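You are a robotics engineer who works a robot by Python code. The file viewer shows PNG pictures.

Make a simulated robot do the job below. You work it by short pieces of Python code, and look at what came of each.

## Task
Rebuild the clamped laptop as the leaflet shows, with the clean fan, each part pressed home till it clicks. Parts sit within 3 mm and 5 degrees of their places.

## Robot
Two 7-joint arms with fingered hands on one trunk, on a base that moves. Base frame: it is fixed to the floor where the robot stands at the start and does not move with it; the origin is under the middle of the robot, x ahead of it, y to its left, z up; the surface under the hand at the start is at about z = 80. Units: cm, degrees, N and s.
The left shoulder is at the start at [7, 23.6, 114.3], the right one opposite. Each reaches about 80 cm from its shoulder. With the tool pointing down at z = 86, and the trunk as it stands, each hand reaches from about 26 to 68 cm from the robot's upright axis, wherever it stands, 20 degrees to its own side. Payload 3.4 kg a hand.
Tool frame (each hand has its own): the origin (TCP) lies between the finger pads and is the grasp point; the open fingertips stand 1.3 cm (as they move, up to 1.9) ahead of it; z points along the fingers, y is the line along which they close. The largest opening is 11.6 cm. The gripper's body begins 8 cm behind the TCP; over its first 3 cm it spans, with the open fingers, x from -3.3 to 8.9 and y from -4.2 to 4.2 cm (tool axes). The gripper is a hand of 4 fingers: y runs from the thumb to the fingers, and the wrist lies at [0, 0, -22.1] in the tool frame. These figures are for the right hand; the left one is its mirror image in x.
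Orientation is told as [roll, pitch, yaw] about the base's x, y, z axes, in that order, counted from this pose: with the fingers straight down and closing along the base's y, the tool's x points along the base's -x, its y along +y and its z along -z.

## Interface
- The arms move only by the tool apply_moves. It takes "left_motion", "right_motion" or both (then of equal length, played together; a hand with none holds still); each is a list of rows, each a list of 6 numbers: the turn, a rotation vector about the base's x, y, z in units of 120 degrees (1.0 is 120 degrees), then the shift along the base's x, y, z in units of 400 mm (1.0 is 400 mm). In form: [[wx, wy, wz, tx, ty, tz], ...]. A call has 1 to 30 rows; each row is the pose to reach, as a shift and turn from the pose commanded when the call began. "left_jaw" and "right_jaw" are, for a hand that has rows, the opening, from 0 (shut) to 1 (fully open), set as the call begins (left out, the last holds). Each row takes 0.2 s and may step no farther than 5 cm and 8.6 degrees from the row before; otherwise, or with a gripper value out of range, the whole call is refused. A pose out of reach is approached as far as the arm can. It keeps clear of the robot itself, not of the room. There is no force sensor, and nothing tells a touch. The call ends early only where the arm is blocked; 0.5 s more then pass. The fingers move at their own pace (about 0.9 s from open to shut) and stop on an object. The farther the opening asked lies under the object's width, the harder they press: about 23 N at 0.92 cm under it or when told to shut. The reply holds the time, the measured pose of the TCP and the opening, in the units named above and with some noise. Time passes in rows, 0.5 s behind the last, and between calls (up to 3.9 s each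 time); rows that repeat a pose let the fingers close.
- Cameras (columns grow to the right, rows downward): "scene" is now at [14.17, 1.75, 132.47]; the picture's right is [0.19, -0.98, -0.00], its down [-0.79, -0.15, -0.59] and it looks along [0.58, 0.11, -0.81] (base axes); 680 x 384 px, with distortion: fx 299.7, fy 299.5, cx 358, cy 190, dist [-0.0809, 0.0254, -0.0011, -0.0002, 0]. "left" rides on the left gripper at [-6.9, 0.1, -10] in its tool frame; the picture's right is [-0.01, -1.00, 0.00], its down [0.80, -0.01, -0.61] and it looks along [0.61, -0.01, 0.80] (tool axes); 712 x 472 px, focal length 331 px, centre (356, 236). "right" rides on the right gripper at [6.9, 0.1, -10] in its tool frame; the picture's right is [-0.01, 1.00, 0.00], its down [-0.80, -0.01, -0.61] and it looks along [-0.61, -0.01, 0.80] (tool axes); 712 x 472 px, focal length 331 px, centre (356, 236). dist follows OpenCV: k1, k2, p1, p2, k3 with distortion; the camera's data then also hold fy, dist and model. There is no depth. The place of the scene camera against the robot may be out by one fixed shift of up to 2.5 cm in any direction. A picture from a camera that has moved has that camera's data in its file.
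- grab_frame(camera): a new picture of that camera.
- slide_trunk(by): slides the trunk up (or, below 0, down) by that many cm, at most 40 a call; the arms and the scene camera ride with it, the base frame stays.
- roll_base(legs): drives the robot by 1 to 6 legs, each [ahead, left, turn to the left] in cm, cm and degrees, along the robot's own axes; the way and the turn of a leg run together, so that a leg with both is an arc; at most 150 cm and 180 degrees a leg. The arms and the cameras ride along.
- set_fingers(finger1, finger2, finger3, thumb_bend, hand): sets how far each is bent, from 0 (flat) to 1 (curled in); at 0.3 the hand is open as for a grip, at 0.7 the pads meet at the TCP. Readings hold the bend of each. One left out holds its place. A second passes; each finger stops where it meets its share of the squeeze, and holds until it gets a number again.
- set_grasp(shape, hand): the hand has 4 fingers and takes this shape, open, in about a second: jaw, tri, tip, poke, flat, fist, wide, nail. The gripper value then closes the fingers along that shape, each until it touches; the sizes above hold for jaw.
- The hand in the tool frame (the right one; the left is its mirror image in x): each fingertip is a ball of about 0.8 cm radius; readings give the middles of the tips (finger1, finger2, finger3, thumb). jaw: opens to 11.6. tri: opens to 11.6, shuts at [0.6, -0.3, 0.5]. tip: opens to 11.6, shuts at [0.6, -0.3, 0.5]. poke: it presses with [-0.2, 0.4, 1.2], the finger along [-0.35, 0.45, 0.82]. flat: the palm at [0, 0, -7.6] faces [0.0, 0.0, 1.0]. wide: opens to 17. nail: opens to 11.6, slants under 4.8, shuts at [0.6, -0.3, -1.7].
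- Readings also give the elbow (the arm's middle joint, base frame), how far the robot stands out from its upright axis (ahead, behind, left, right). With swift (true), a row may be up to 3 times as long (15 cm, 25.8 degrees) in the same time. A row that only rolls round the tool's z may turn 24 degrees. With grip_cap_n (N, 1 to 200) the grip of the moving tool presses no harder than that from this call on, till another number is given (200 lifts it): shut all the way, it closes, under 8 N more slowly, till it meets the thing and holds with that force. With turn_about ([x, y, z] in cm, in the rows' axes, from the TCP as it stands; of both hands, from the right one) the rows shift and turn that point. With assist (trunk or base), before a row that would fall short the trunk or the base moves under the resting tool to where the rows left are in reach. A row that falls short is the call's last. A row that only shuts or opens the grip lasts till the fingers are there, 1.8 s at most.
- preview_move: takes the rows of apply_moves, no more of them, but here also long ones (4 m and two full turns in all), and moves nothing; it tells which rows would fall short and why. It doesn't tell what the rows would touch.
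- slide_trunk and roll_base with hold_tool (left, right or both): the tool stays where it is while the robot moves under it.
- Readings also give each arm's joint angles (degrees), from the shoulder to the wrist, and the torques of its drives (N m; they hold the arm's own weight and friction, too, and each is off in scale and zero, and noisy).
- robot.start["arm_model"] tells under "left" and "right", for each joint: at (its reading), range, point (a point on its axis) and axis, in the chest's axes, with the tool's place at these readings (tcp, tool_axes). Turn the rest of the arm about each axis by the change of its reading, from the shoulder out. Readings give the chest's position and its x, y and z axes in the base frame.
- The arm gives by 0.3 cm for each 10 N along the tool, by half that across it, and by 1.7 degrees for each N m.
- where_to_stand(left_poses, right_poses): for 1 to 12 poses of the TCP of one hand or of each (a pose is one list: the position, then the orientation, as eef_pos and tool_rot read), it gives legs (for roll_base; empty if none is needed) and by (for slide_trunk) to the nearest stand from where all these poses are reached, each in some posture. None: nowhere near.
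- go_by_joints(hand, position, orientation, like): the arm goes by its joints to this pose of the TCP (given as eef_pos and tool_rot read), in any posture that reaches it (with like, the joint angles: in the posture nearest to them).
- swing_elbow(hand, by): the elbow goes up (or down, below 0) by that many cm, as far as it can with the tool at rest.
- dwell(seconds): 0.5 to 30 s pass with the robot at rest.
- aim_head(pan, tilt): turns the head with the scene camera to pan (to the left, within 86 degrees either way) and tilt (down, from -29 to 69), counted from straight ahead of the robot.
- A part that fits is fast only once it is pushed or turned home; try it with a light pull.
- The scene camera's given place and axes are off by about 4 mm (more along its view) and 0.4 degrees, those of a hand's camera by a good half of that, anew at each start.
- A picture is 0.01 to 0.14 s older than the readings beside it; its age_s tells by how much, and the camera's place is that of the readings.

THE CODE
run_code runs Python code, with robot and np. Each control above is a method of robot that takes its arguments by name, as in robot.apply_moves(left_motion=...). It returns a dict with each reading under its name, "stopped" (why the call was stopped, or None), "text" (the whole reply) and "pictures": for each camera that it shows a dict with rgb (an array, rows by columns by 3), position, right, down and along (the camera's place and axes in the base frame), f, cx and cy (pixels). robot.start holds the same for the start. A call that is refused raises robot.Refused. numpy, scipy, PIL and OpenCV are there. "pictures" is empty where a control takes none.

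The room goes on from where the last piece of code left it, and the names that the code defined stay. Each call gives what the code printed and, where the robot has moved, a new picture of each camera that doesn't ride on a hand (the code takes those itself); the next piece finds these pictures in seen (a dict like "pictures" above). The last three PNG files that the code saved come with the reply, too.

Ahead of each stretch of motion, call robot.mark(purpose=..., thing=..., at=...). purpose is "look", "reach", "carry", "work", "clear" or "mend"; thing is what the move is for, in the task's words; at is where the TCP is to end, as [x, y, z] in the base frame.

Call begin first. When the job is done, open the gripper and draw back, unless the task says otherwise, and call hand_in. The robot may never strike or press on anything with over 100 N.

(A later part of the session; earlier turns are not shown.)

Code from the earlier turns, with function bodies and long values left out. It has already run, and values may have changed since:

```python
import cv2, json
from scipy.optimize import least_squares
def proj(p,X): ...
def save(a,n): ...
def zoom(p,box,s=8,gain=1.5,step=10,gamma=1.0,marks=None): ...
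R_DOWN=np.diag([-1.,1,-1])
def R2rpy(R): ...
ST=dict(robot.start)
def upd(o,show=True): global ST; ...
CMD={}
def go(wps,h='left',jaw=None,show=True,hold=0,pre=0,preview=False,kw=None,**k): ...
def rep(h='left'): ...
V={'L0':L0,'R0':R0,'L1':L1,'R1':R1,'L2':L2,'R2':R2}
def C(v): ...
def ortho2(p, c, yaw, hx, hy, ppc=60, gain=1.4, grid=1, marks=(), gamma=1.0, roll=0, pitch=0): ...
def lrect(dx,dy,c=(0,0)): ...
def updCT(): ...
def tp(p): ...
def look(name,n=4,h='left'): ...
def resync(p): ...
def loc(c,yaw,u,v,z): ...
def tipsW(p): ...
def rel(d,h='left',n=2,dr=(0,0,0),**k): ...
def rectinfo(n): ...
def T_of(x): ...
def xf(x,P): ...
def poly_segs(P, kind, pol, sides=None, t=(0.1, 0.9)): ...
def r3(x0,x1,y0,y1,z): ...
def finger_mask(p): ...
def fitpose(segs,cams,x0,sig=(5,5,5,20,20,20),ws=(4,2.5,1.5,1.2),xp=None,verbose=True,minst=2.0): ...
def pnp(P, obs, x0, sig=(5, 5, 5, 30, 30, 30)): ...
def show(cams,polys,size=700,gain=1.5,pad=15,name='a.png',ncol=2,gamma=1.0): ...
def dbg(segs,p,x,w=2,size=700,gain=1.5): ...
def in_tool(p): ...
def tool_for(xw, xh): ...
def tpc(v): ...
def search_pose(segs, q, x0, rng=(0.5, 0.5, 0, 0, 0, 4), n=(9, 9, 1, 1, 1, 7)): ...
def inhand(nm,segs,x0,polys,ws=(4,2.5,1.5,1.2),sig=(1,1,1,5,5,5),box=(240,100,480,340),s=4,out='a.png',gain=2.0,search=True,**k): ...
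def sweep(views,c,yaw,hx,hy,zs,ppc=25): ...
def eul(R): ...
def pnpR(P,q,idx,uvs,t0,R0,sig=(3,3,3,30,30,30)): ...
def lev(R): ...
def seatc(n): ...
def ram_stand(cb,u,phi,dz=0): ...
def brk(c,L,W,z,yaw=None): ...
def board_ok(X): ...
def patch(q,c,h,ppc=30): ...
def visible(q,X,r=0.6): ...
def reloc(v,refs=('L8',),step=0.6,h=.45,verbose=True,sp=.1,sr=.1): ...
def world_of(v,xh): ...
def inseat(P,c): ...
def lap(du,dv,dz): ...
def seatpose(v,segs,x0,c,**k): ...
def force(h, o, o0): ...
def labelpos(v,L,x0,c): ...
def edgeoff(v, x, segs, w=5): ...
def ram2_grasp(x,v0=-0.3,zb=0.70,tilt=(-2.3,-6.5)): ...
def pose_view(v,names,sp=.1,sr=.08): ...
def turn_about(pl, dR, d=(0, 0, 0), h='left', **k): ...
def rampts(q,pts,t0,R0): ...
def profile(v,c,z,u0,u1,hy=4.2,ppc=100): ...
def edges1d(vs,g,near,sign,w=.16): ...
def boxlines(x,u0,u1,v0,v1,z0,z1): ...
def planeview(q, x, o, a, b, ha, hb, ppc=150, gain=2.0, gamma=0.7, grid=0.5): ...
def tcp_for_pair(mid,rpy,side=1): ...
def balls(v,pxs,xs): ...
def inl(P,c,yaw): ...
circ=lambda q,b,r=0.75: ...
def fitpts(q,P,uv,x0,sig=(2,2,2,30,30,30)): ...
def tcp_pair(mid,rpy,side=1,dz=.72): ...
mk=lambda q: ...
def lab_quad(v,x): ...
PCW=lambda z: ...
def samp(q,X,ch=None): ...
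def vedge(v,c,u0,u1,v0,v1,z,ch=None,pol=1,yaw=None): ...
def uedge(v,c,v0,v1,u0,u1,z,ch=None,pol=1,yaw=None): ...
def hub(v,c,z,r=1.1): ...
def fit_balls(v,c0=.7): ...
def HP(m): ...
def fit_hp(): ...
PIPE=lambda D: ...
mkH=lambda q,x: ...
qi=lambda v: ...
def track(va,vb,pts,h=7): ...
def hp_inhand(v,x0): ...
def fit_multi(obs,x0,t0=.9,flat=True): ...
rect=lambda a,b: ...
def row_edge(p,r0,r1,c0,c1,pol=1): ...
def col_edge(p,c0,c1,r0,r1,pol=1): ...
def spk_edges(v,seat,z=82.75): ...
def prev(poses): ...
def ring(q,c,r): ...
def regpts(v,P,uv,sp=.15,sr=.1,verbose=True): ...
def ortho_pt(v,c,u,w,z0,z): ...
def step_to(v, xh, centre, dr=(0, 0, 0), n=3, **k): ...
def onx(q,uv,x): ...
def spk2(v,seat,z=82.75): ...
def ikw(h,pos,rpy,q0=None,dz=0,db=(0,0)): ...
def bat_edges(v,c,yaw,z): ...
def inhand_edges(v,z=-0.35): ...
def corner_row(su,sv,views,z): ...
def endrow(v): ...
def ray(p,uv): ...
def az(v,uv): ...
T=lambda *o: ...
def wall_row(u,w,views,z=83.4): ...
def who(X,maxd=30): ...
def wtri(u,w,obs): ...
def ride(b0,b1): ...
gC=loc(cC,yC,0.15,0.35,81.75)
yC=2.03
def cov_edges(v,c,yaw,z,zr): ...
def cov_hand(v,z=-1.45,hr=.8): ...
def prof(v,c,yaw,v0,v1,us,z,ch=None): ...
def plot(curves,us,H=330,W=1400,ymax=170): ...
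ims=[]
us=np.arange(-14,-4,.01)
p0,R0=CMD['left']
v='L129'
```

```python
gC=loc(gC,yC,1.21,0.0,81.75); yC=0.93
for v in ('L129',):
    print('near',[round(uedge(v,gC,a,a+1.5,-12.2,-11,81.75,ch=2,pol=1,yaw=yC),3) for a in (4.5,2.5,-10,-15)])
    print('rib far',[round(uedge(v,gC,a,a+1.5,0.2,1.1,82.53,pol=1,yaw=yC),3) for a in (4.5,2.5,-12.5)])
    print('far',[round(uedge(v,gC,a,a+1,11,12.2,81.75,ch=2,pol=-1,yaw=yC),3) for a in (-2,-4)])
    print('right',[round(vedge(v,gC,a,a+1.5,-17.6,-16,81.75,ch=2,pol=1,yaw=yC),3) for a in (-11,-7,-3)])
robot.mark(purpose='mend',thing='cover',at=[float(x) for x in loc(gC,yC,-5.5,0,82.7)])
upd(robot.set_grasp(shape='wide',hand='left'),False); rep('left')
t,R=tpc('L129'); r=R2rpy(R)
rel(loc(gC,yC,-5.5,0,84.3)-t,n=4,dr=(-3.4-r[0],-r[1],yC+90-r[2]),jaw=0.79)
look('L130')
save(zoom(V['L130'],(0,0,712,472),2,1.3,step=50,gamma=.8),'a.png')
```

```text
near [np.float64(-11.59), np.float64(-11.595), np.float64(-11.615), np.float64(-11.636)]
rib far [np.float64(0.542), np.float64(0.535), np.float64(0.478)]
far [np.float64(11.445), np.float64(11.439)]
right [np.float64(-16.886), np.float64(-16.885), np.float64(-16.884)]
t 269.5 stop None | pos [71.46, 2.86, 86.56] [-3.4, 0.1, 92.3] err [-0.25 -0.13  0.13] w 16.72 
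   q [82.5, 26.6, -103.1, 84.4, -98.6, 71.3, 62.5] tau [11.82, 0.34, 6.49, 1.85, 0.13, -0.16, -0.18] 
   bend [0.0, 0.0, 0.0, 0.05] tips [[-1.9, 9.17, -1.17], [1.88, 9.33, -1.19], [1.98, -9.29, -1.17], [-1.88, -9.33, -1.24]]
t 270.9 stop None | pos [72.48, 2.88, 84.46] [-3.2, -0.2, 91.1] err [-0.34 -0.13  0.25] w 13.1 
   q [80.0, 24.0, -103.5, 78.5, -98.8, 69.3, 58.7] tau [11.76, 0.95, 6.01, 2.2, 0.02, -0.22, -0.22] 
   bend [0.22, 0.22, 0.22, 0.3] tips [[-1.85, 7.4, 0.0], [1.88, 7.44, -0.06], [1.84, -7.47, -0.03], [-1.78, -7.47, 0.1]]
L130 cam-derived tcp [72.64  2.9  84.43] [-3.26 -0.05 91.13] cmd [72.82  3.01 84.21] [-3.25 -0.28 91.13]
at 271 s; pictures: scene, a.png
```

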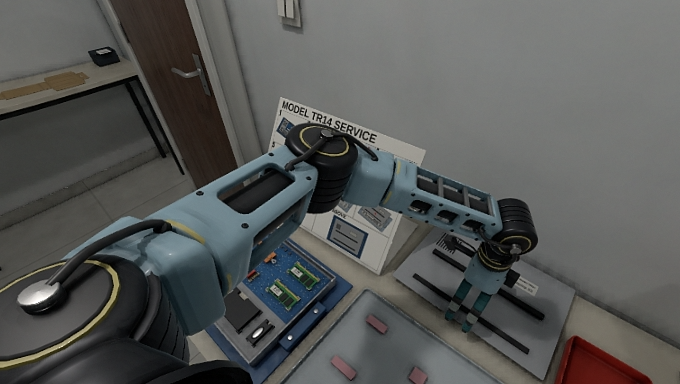

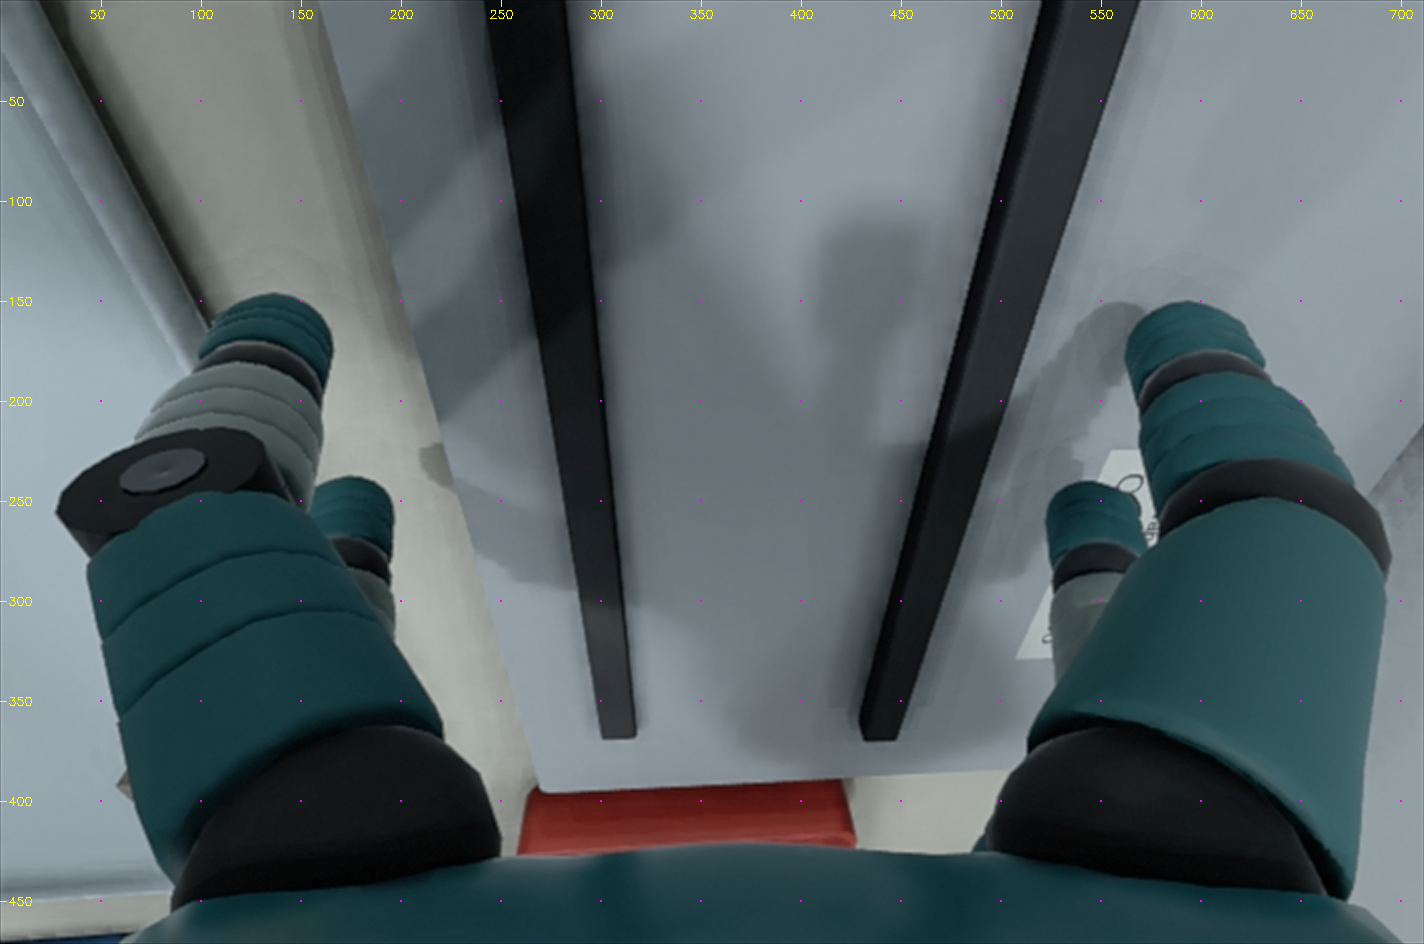

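```python
def cov_model(W=11.6,Lh=16.8,n0=-9.1,n1=-7.9,hn=.3,wr=.59,hr=.78,Lr=13.0):
    S=[]
    def vline(u,z,v0,v1,pol,ch=None,nm=''): S.append((np.array([[u,v,z] for v in np.arange(v0,v1,.5)]),np.array([1.,0,0]),np.array([0,1.,0]),pol,ch,nm))
    def uline(v,z,u0,u1,pol,ch=None,nm='',st=.5): S.append((np.array([[u,v,z] for u in np.arange(u0,u1,st)]),np.array([0,1.,0]),np.array([1.,0,0]),pol,ch,nm))
    vline(-W,0,-16,8,1,'br','near'); vline(W,0,-16,8,0,'br','far')
    vline(n0,hn,-12.5,8,-1,None,'n0'); vline(n1,0,-12.5,8,1,None,'n1'); vline(-wr,0,-12.5,8,-1,None,'r0'); vline(wr,hr,-12.5,8,1,None,'r1')
    uline(-Lh,0,-11,11,1,'br','right'); uline(-Lr,hn,n0+.3,n1-.2,-1,None,'nend',.15); uline(-Lr,hr,-.3,.35,-1,None,'rend',.15)
    return S
def hand_mask(p):
    a=p['rgb'].astype(np.float32); g=(a[...,1]>1.45*a[...,0]+4)&(a[...,2]>1.45*a[...,0]+4)
    m=cv2.morphologyEx(g.astype(np.uint8),cv2.MORPH_CLOSE,np.ones((41,15),np.uint8)); return cv2.dilate(m,np.ones((11,11),np.uint8))>0
def find_edges(q,x,S,rng=3.0,mask=None):
    a=q['rgb'].astype(np.float32); G={None:a.mean(2),'br':(a[...,2]-a[...,0])*2}; out=[]
    for P,n,tdir,pol,ch,nm in S:
        for X in P:
            w=xf(x,np.array([X,X+.05*n,X+.05*tdir]))
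            if (w[0]-q['position'])@q['along']<1: continue
            uv=proj(q,w); c=uv[0]; tt=uv[2]-c; tt/=np.linalg.norm(tt); nn=np.array([-tt[1],tt[0]]); nn*=np.sign(nn@(uv[1]-c))
            if not(6<c[0]<705 and 6<c[1]<415) or (mask is not None and mask[int(c[1]),int(c[0])]): continue
            s=np.arange(-rng-1,rng+1.01,.25); XY=(c+s[:,None,None]*nn+np.arange(-2,2.1,1)[None,:,None]*tt).astype(np.float32)
            pr=cv2.remap(G[ch],XY[...,0],XY[...,1],cv2.INTER_CUBIC).mean(1); g=np.gradient(pr)*4; g=g*pol if pol else np.abs(g)
            i=g[4:-4].argmax()+4
            if g[i]<4: continue
            k=slice(i-4,i+5); ww=np.clip(g[k]-.4*g[i],0,None); d=(s[k]*ww).sum()/ww.sum()
            out.append((X,c+d*nn,nn,nm))
    return out
def fit_cover(q,x0,S=None,sig=(1,1,1,5,5,5),mask=None,rngs=(6,3,2),verbose=True,skip=()):
    S=[s for s in (S or COV) if s[5] not in skip]; x=np.array(x0,float); x0=x.copy()
    for rng in rngs:
        E=find_edges(q,x,S,rng,mask); P=np.array([e[0] for e in E]); U=np.array([e[1] for e in E]); N=np.array([e[2] for e in E])
        f=lambda y:np.r_[((proj(q,xf(y,P))-U)*N).sum(1)/.4,(y-x0)/np.array(sig)]
        r=least_squares(f,x,loss='soft_l1',x_scale=[.1]*3+[.5]*3); x=r.x
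    res=r.fun[:len(E)]*.4; nm=np.array([e[3] for e in E])
    if verbose: print(x.round(3),{k:(int((nm==k).sum()),round(float(np.median(res[nm==k])),2)) for k in dict.fromkeys(nm.tolist())})
    return x,E
COV=cov_model()
x130,E=fit_cover(C('L130'),np.r_[gC,0,0,yC],mask=hand_mask(V['L130']))
x129,_=fit_cover(C('L129'),np.r_[gC,0,0,yC],mask=hand_mask(V['L129']))
x121,_=fit_cover(C('L121'),np.r_[loc(gC,yC,-1.05,0,81.75),0,0,2.03],mask=hand_mask(V['L121']))
save(zoom(V['L130'],(0,0,712,472),2,1.3,step=50,gamma=.8,marks=[e[1] for e in E]),'a.png')
```

```text
[78.235  2.772 81.831  0.068 -0.006  0.887] {'near': (46, -0.19), 'n0': (39, -0.09), 'n1': (39, 0.76), 'r0': (39, -0.73), 'r1': (39, 0.22), 'right': (35, -0.07), 'nend': (5, -0.0), 'rend': (5, 0.18)}
[78.131  2.72  81.682  0.145  0.132  0.809] {'near': (29, -0.08), 'n0': (33, -0.12), 'n1': (38, 0.34), 'r0': (19, -1.06), 'r1': (22, 0.16), 'right': (32, 0.1), 'nend': (5, -0.24), 'rend': (5, 0.14)}
[77.112  3.047 81.822 -0.114  0.268  2.076] {'near': (44, -0.03), 'far': (2, 0.16), 'n0': (37, 0.15), 'n1': (37, -0.14), 'r0': (21, -0.87), 'r1': (23, 0.43), 'right': (20, 0.27), 'nend': (5, -0.55)}
at 271 s; pictures: a.png
```

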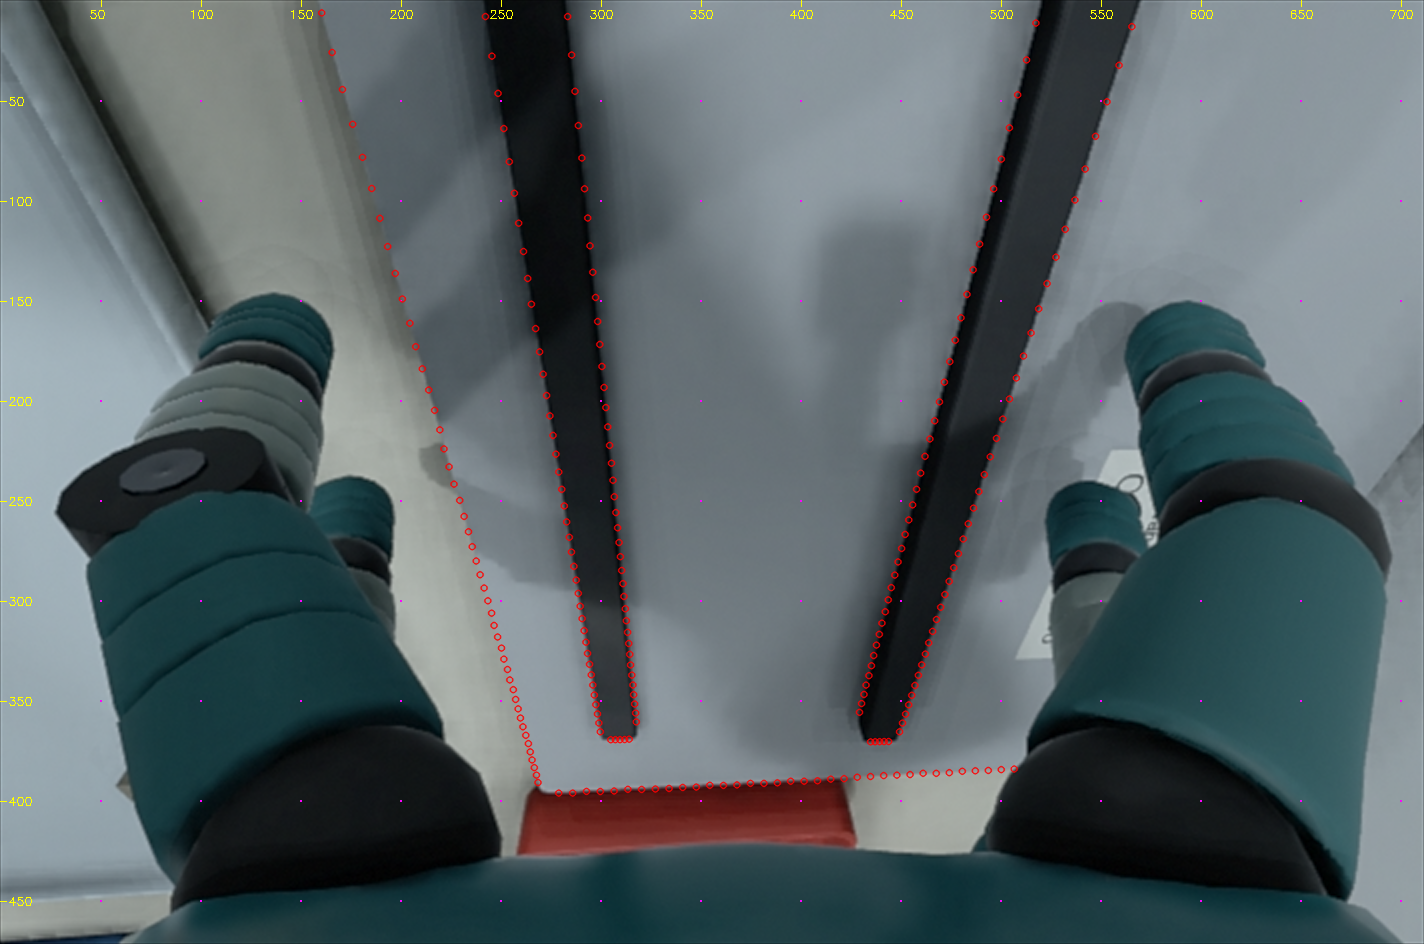

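```python
COV=cov_model(n1=-7.93); 
P,n,t_,pol,ch,nm=COV[4]; COV[4]=(P+[.03,0,0],n,t_,pol,ch,nm)
def tips_in_cover(v,x):
    t,R=tpc(v); T=np.array(ST['left_fingertips'])+[0,0,.17]; Wd=t+T@R.T; Rc,tc=T_of(x); return ((Wd-tc)@Rc).round(2)
x130,_=fit_cover(C('L130'),x130,mask=hand_mask(V['L130'])); print(tips_in_cover('L130',x130))
t,R=tpc('L130'); r=R2rpy(R)
o0=dict(ST)
rel(loc(x130,x130[5],-5.5,0,x130[2]+0.92)-t,n=3,dr=(-3.3-r[0],-r[1],x130[5]+90-r[2]))
look('L131'); x131,_=fit_cover(C('L131'),x130,mask=hand_mask(V['L131'])); print(tips_in_cover('L131',x131),force('left',ST,o0))
save(zoom(V['L131'],(0,0,712,472),2,1.3,step=50,gamma=.8),'a.png')
```

```text
[78.239  2.744 81.816  0.098  0.087  0.868] {'near': (46, -0.13), 'n0': (39, -0.0), 'n1': (39, 0.22), 'r0': (39, -0.25), 'r1': (39, 0.11), 'right': (35, 0.05), 'nend': (5, -0.11), 'rend': (5, 0.25)}
[[-12.99   2.06   2.  ]
 [-13.01  -1.67   2.06]
 [  1.87  -1.56   2.9 ]
 [  1.86   2.06   2.76]]
t 272.0 stop None | pos [72.59, 2.56, 82.68] [-3.2, -0.1, 90.7] err [-0.33 -0.21  0.16] w 13.41 
   q [78.3, 22.5, -104.0, 76.0, -99.5, 67.8, 57.7] tau [11.7, -0.14, 5.84, 1.91, 0.01, -0.24, -0.2] 
   bend [0.21, 0.21, 0.21, 0.31] tips [[-1.86, 7.52, -0.07], [1.84, 7.5, 0.0], [1.83, -7.47, -0.12], [-1.91, -7.5, -0.2]]
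L131 cam-derived tcp [72.68  2.68 82.68] [-3.21 -0.12 90.61] cmd [72.92  2.77 82.52] [-3.29 -0.23 90.87]
[78.228  2.776 81.701  0.105 -0.087  0.794] {'near': (45, -0.08), 'n0': (38, -0.09), 'n1': (38, 0.27), 'r0': (38, -0.29), 'r1': (38, 0.13), 'right': (24, 0.0), 'nend': (5, -0.0), 'rend': (5, 0.19)}
[[-13.05   1.86   0.48]
 [-13.04  -1.84   0.41]
 [  1.91  -1.88   1.34]
 [  1.94   1.86   1.42]] [-0.4  0.8  0.7]
at 272 s; pictures: scene, a.png
```

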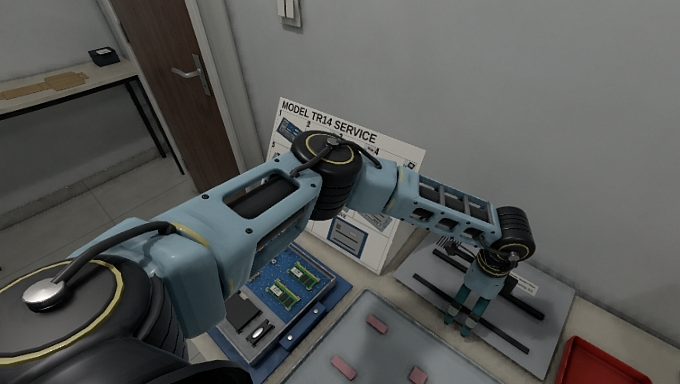

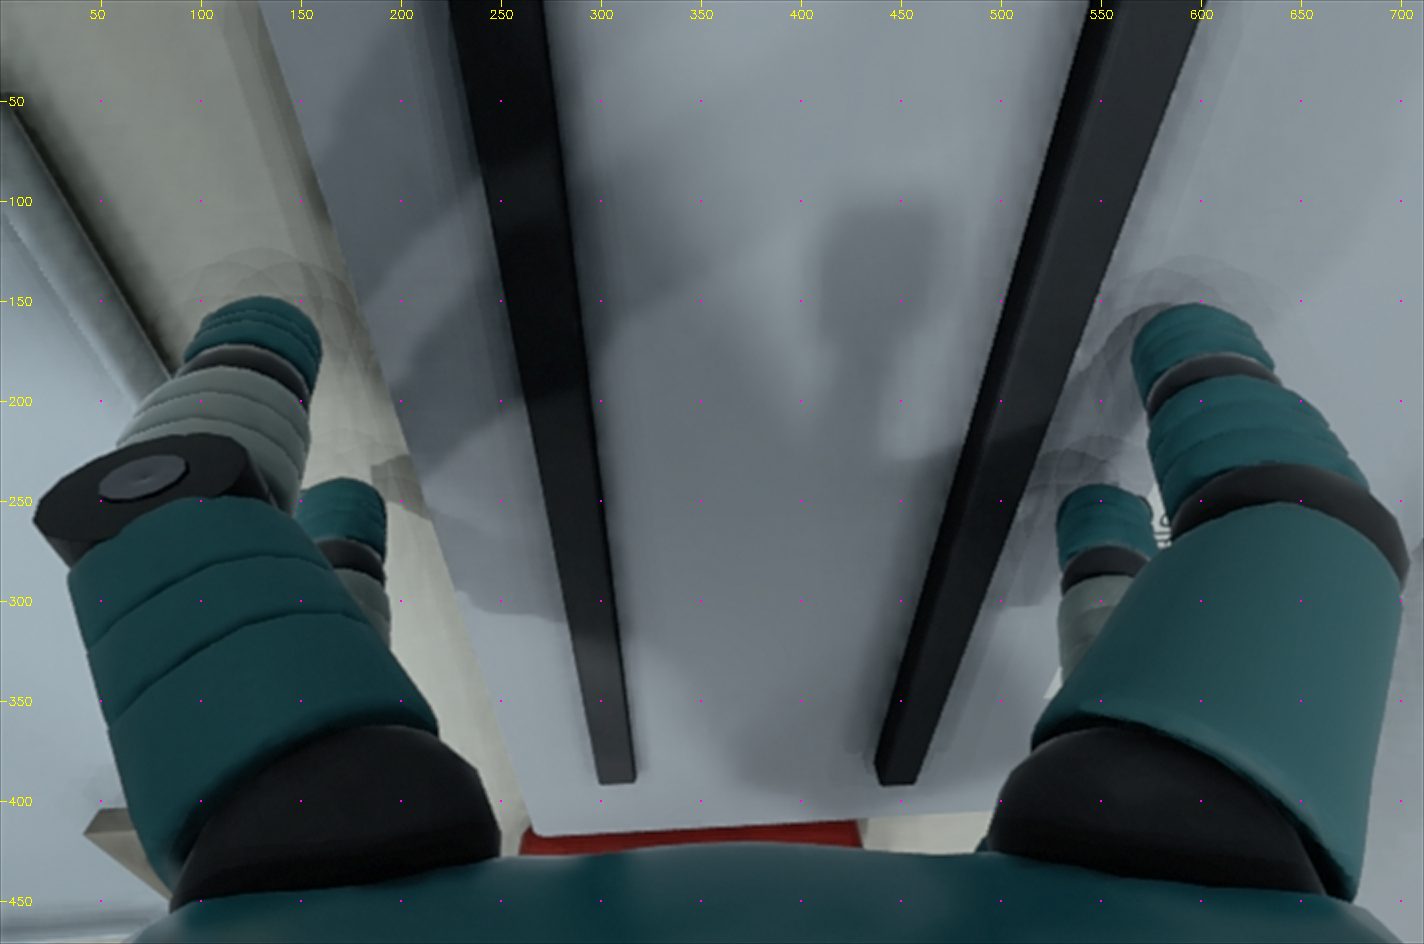

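```python
rel(loc([0,0],x131[5],0.06,0,-0.2),n=1,hold=2,jaw=0.732)
look('L132'); x132,_=fit_cover(C('L132'),x131,mask=hand_mask(V['L132'])); print(tips_in_cover('L132',x132),force('left',ST,o0))
save(np.hstack([zoom(V['L132'],(110,120,260,310),4,1.8,step=10,gamma=.7),zoom(V['L132'],(470,120,620,310),4,1.8,step=10,gamma=.7)]),'a.png')
```

```text
t 273.0 stop None | pos [72.67, 2.61, 82.49] [-3.2, -0.2, 90.6] err [-0.31 -0.17  0.17] w 12.39 
   q [78.0, 22.2, -104.1, 75.4, -99.6, 67.5, 57.5] tau [12.05, -0.01, 6.19, 1.85, 0.06, -0.15, -0.18] 
   bend [0.26, 0.26, 0.26, 0.29] tips [[-1.89, 7.05, 0.27], [1.87, 7.04, 0.19], [1.88, -6.92, 0.25], [-1.89, -7.12, 0.22]]
L132 cam-derived tcp [72.75  2.62 82.52] [-3.18 -0.11 90.6 ] cmd [72.98  2.78 82.32] [-3.29 -0.23 90.87]
[78.256  2.75  81.851  0.127 -0.123  0.797] {'near': (38, -0.05), 'n0': (38, -0.07), 'n1': (38, 0.28), 'r0': (38, -0.26), 'r1': (32, 0.14), 'right': (12, -0.73), 'nend': (5, 0.24), 'rend': (5, 0.25)}
[[-12.51   1.87  -0.14]
 [-12.52  -1.89  -0.06]
 [  1.42  -1.95   0.63]
 [  1.63   1.82   0.67]] [-0.1  0.5 -0.6]
at 273 s; pictures: scene, a.png
```

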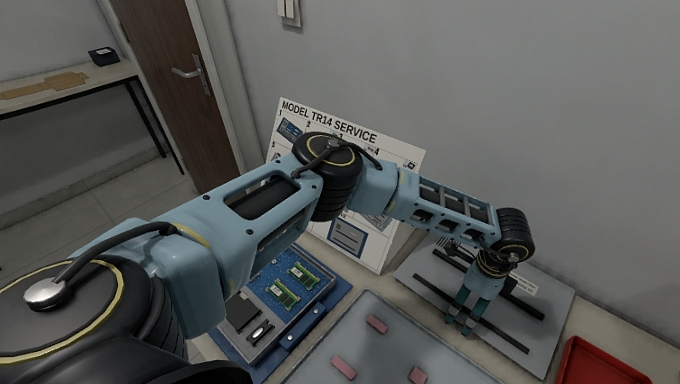

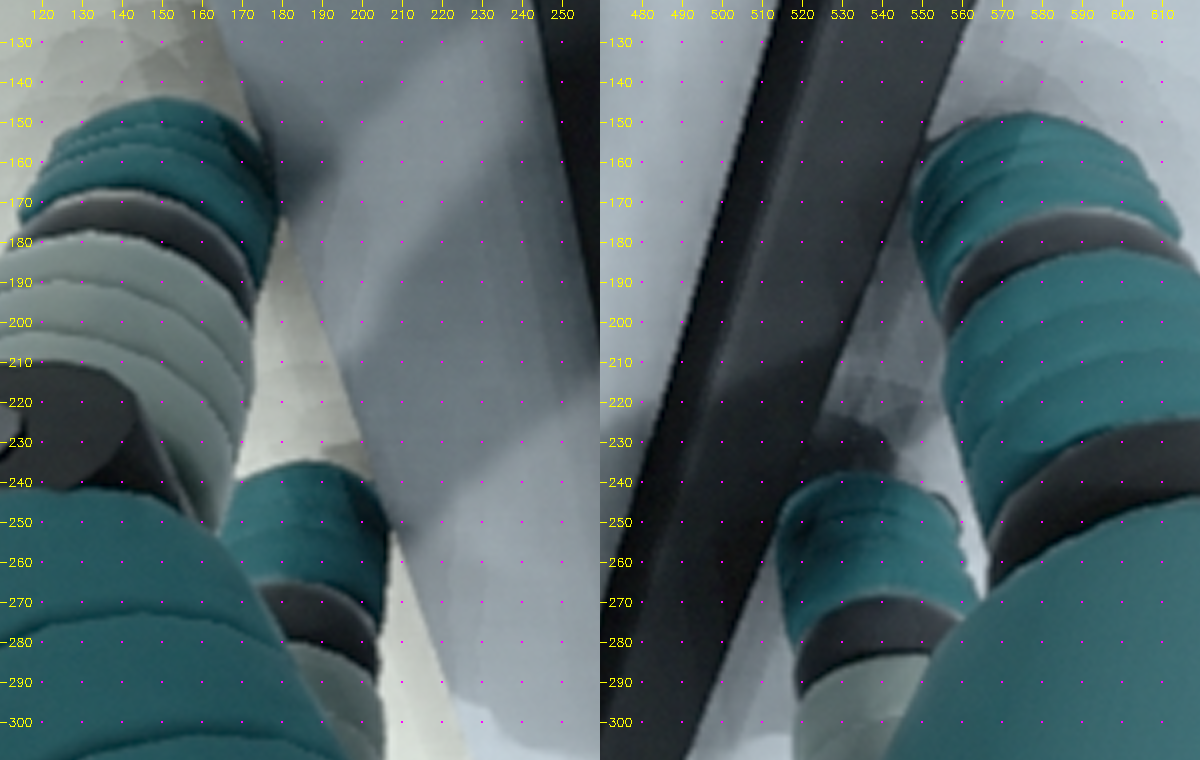

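```python
def tips_in_cover(v,x,dz=0):
    t,R=tpc(v); T=np.array(ST['left_fingertips'])+[0,0,dz]; Wd=t+T@R.T; Rc,tc=T_of(x); return ((Wd-tc)@Rc).round(2)
def hand_fit(v,x0,**k): return fit_cover(in_tool(V[v]),x0,mask=hand_mask(V[v]),**k)[0]
def to_hand(v,x):
    t,R=tpc(v); Rl=lev(R); Rc,tc=T_of(x); return np.r_[Rl.T@(tc-t),eul(Rl.T@Rc)]
def tips_h(xh):
    T=np.array(ST['left_fingertips'])@R_DOWN.T; Rc,tc=T_of(xh); return ((T-tc)@Rc).round(2)
h132=hand_fit('L132',to_hand('L132',x132)); print(tips_h(h132))
rel([0,0,-0.08],n=1,hold=4,jaw=0,kw=dict(grip_cap_n=200))
look('L133'); h133=hand_fit('L133',h132); print(tips_h(h133),force('left',ST,o0))
save(np.hstack([zoom(V['L133'],(110,120,260,310),4,1.8,step=10,gamma=.7),zoom(V['L133'],(470,120,620,310),4,1.8,step=10,gamma=.7)]),'a.png')
```

```text
[  0.066  -5.46   -0.971   0.025   3.043 -89.803] {'near': (38, -0.06), 'n0': (38, -0.07), 'n1': (38, 0.27), 'r0': (38, -0.27), 'r1': (32, 0.14), 'right': (12, -0.75), 'nend': (5, 0.26), 'rend': (5, 0.21)}
[[-12.52   1.87   0.03]
 [-12.53  -1.89   0.12]
 [  1.41  -1.95   0.8 ]
 [  1.62   1.82   0.84]]
t 274.7 stop None | pos [72.78, 2.53, 83.27] [-2.1, 0.4, 90.7] err [-0.2  -0.25  1.03] w 10.42 
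   q [78.3, 22.0, -103.1, 74.2, -97.7, 68.7, 55.7] tau [1.21, 0.59, -1.04, 1.85, 0.0, -0.09, -0.28] 
   bend [0.38, 0.38, 0.38, 0.36] tips [[-1.94, 5.48, 0.84], [1.85, 5.3, 0.82], [1.91, -5.4, 0.7], [-1.96, -5.33, 0.6]]
L133 cam-derived tcp [72.91  2.46 83.26] [-2.05  0.5  90.67] cmd [72.98  2.78 82.24] [-3.29 -0.23 90.87]
[ -1.654  -5.567  -1.222   1.002   4.599 -89.26 ] {'near': (1, -1.24), 'n0': (18, 0.12), 'r0': (10, 0.0), 'nend': (5, 0.06), 'rend': (5, -0.03)}
[[-11.     3.73  -0.57]
 [-10.87  -0.06  -0.47]
 [ -0.21  -0.25   0.51]
 [ -0.24   3.63   0.54]] [-0.3  0.8 23.7]
at 275 s; pictures: scene, a.png
```

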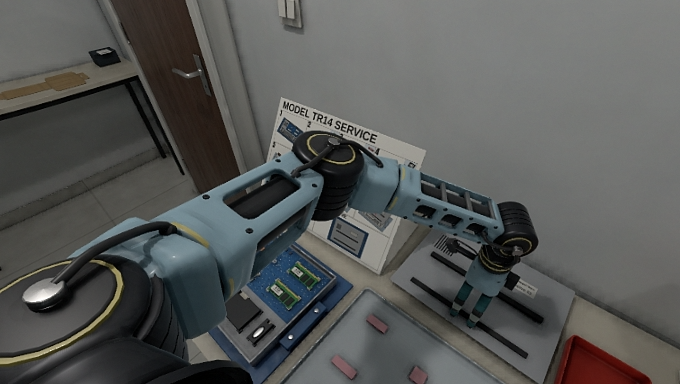

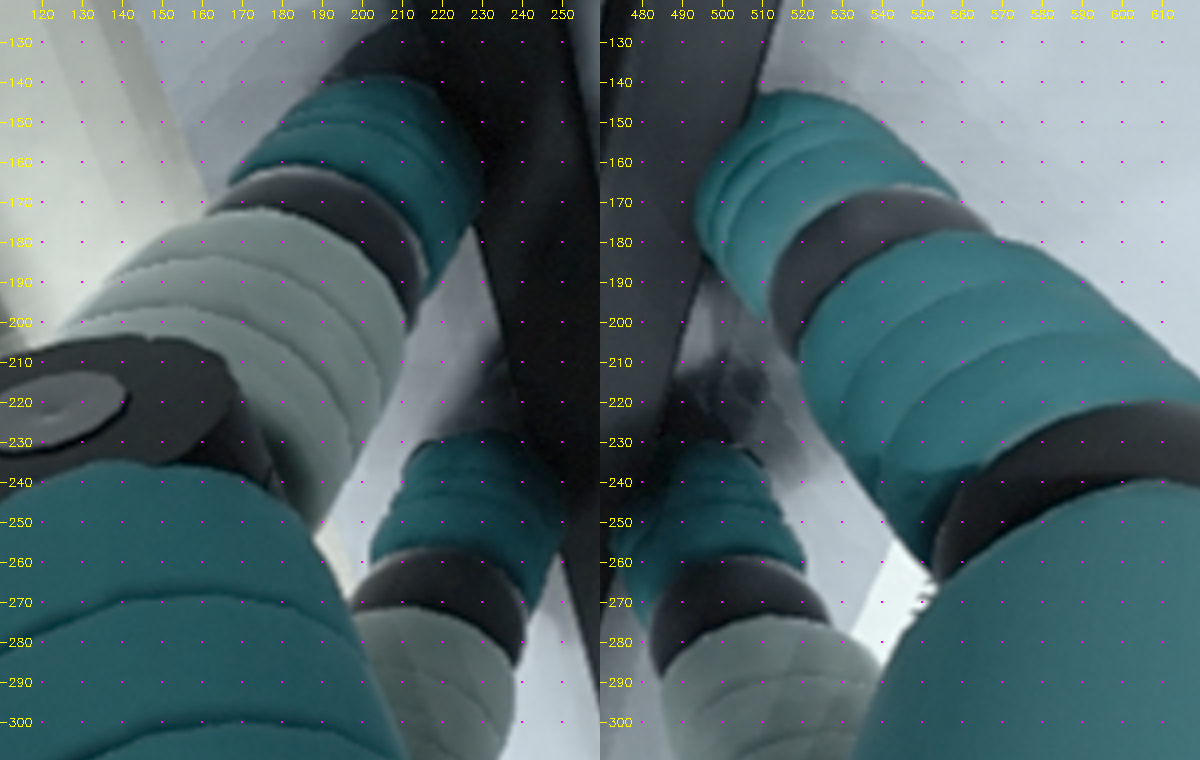

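```python
h133=hand_fit('L133',[0.05,-4.3,-1.6,0,2,-89.8],rngs=(14,6,3,2)); print(tips_h(h133)); print(world_of('L133',h133).round(2))
q=in_tool(V['L133']); _,E=fit_cover(q,h133,mask=hand_mask(V['L133']),rngs=(2,))
save(zoom(V['L133'],(0,0,712,472),2,1.3,step=50,gamma=.8,marks=[e[1] for e in E]),'a.png')
```

```text
[  0.119  -4.245  -1.446   0.485   0.43  -89.492] {'near': (17, -0.37), 'n0': (27, -0.24), 'n1': (38, 0.59), 'r0': (38, -0.21), 'r1': (28, 0.12), 'right': (31, -0.03), 'nend': (5, 0.21), 'rend': (5, 0.05)}
[[-9.71  1.91  0.52]
 [-9.57 -1.88  0.57]
 [ 1.13 -2.03  0.77]
 [ 1.09  1.84  0.84]]
[77.2   2.62 81.97 -0.03 -1.62  1.2 ]
[  0.12   -4.245  -1.445   0.482   0.424 -89.493] {'near': (17, -0.32), 'n0': (27, -0.25), 'n1': (38, 0.59), 'r0': (38, -0.21), 'r1': (28, 0.11), 'right': (31, -0.04), 'nend': (5, 0.21), 'rend': (5, 0.05)}
at 275 s; pictures: a.png
```

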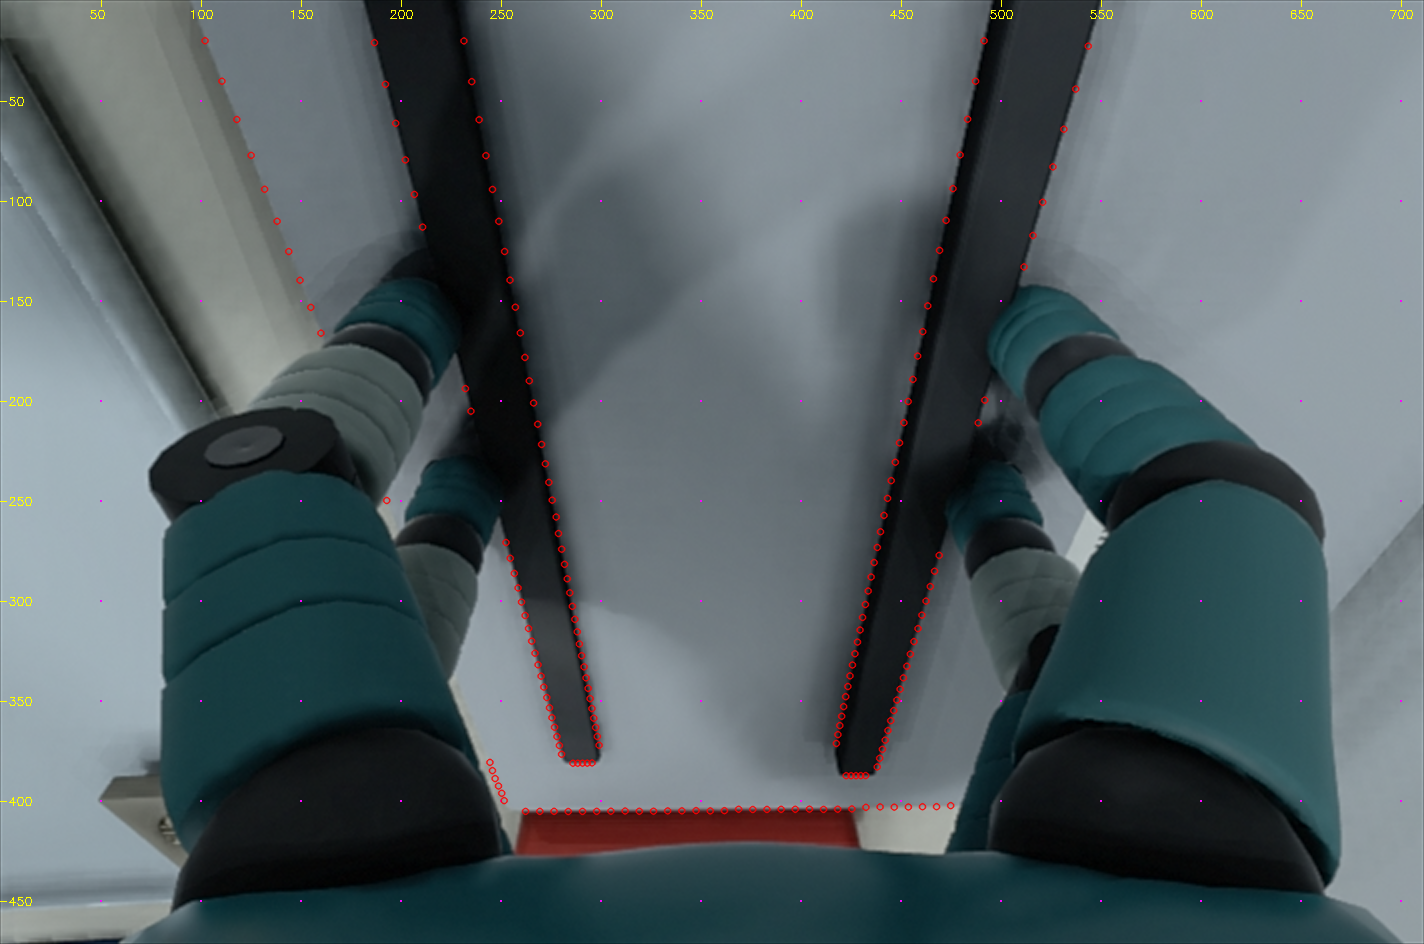

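```python
w=world_of('L133',h133)
robot.mark(purpose='mend',thing='cover',at=[float(x) for x in loc(w,w[5],-5.4,0,82.5)])
rel([0,0,0.85],n=2,show=True)
p0,R0=CMD['left']
tg=loc(w,w[5],-5.4,0,84.0)+[0.25,0.15,-0.15]
go([(p0+[0,0,0.7],R2rpy(R0)),(tg,(-4.9,-0.15,w[5]+90.2))],jaw=0.79,n=4,ease=False)
look('L134'); x134,_=fit_cover(C('L134'),np.r_[w[:2],81.8,0,0,w[5]],mask=hand_mask(V['L134']),rngs=(12,6,3,2)); print(tips_in_cover('L134',x134))
save(zoom(V['L134'],(0,0,712,472),2,1.3,step=50,gamma=.8,marks=[e[1] for e in _]),'a.png')
```

```text
t 275.7 stop None | pos [72.75, 2.45, 83.8] [-2.4, 0.4, 90.6] err [-0.23 -0.33  0.71] w 9.82 
   q [78.9, 22.5, -103.0, 75.5, -97.9, 69.1, 56.5] tau [7.01, 0.09, 2.58, 1.92, 0.02, 0.03, -0.29] 
   bend [0.42, 0.42, 0.42, 0.39] tips [[-1.86, 4.73, 0.88], [1.93, 4.78, 0.91], [1.87, -4.82, 0.81], [-1.87, -4.69, 0.58]]
t 277.2 stop None | pos [71.86, 2.55, 84.05] [-5.0, -0.1, 91.2] err [-0.2 -0.1  0.2] w 13.46 
   q [80.0, 24.9, -104.2, 82.1, -101.7, 68.2, 62.5] tau [11.48, 0.73, 6.41, 1.8, 0.13, -0.15, -0.22] 
   bend [0.19, 0.2, 0.21, 0.32] tips [[-1.95, 7.59, -0.13], [1.92, 7.6, -0.12], [1.86, -7.47, 0.01], [-1.89, -7.48, -0.13]]
L134 cam-derived tcp [71.86  2.61 84.17] [-5.02 -0.   91.32] cmd [72.06  2.65 83.85] [-4.9  -0.15 91.4 ]
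[76.944  3.54  82.355  0.426  0.263  0.558] {'n0': (23, 0.05), 'r0': (16, 0.01), 'right': (36, 0.01)}
[[-12.7    0.98   1.22]
 [-12.66  -2.89   1.24]
 [  2.36  -2.62   2.49]
 [  2.31   1.13   2.6 ]]
at 277 s; pictures: scene, a.png
```

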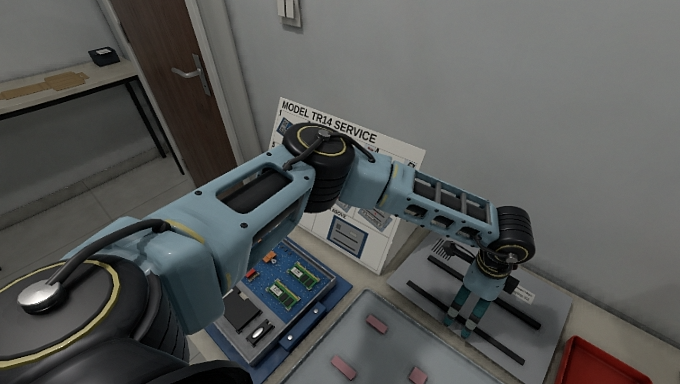

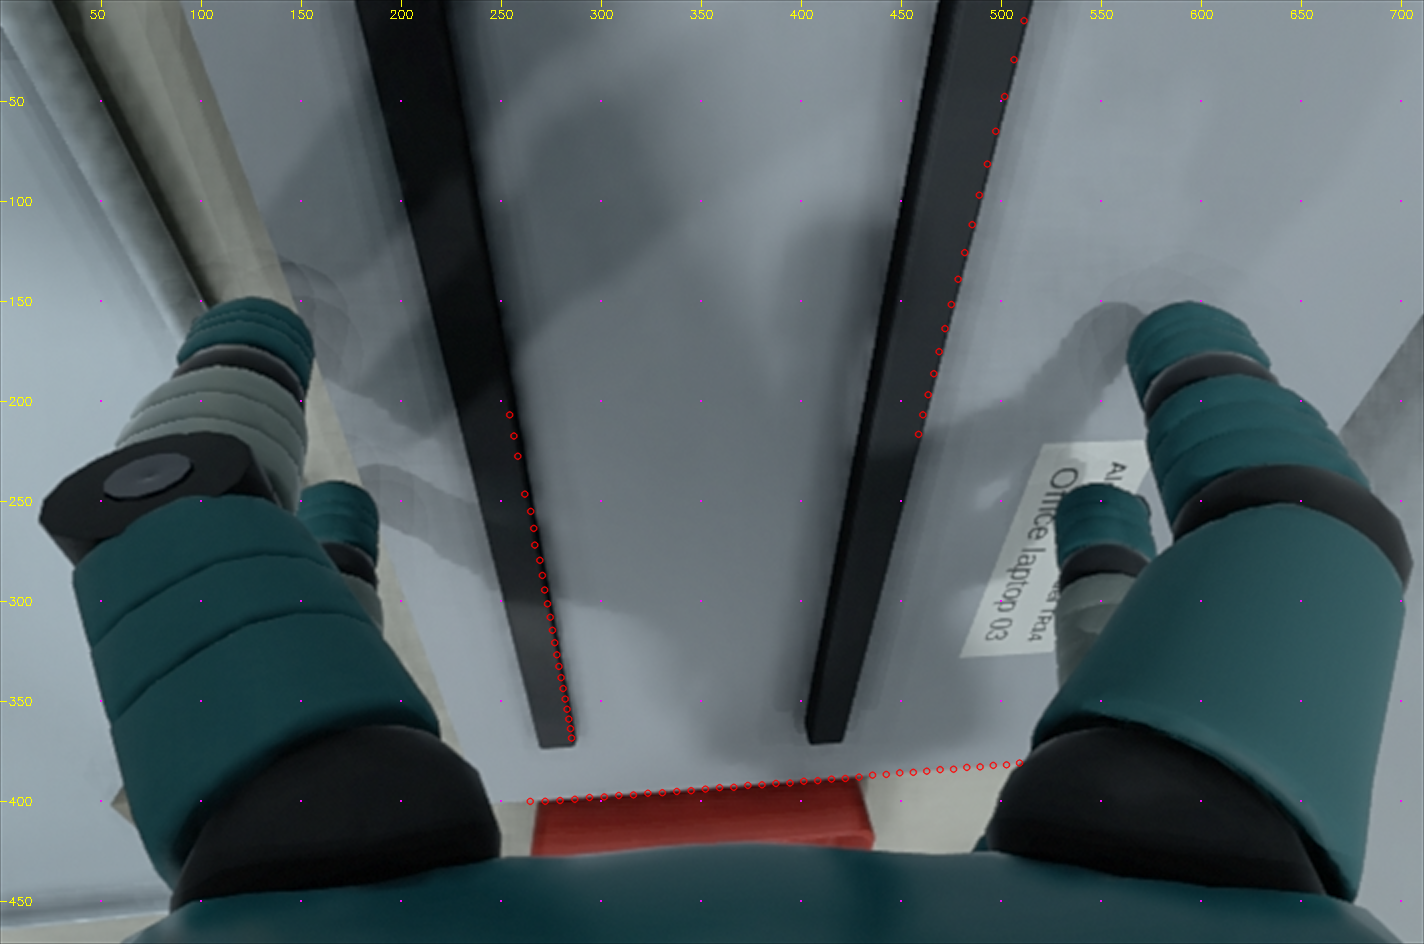

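```python
x134,E=fit_cover(C('L134'),np.r_[loc(w,w[5],-1.6,0,81.8),0,0,w[5]],mask=hand_mask(V['L134']),rngs=(10,6,3,2)); print(tips_in_cover('L134',x134))
save(zoom(V['L134'],(0,0,712,472),2,1.3,step=50,gamma=.8,marks=[e[1] for e in E]),'a.png')
save(np.vstack([ortho2(C(v),loc(x134,x134[5],-13,4,z),x134[5]+90,2,4,150,1.5,.5,[],.7) for v,z in (('L134',81.0),('L121',81.0),('L123',81.0))]),'b.png')
print([inl(C(v)['position'],x134,x134[5]).round(1) for v in ('L134','L121','L123')])
```

```text
[75.757  2.743 81.848  0.01  -0.033  0.529] {'near': (34, -0.16), 'far': (3, 0.11), 'n0': (38, -0.04), 'n1': (38, 0.51), 'r0': (38, -0.22), 'r1': (38, 0.09), 'right': (39, 0.05), 'nend': (5, -0.06), 'rend': (5, 0.19)}
[[-11.5    1.75   1.8 ]
 [-11.45  -2.12   1.79]
 [  3.57  -1.85   2.97]
 [  3.51   1.9    3.11]]
[array([[-5.1,  6.8, 94. ]]), array([[ -9.2,   6.6, 100.5]]), array([[ 0.5,  7.1, 94.1]])]
at 277 s; pictures: a.png, b.png
```

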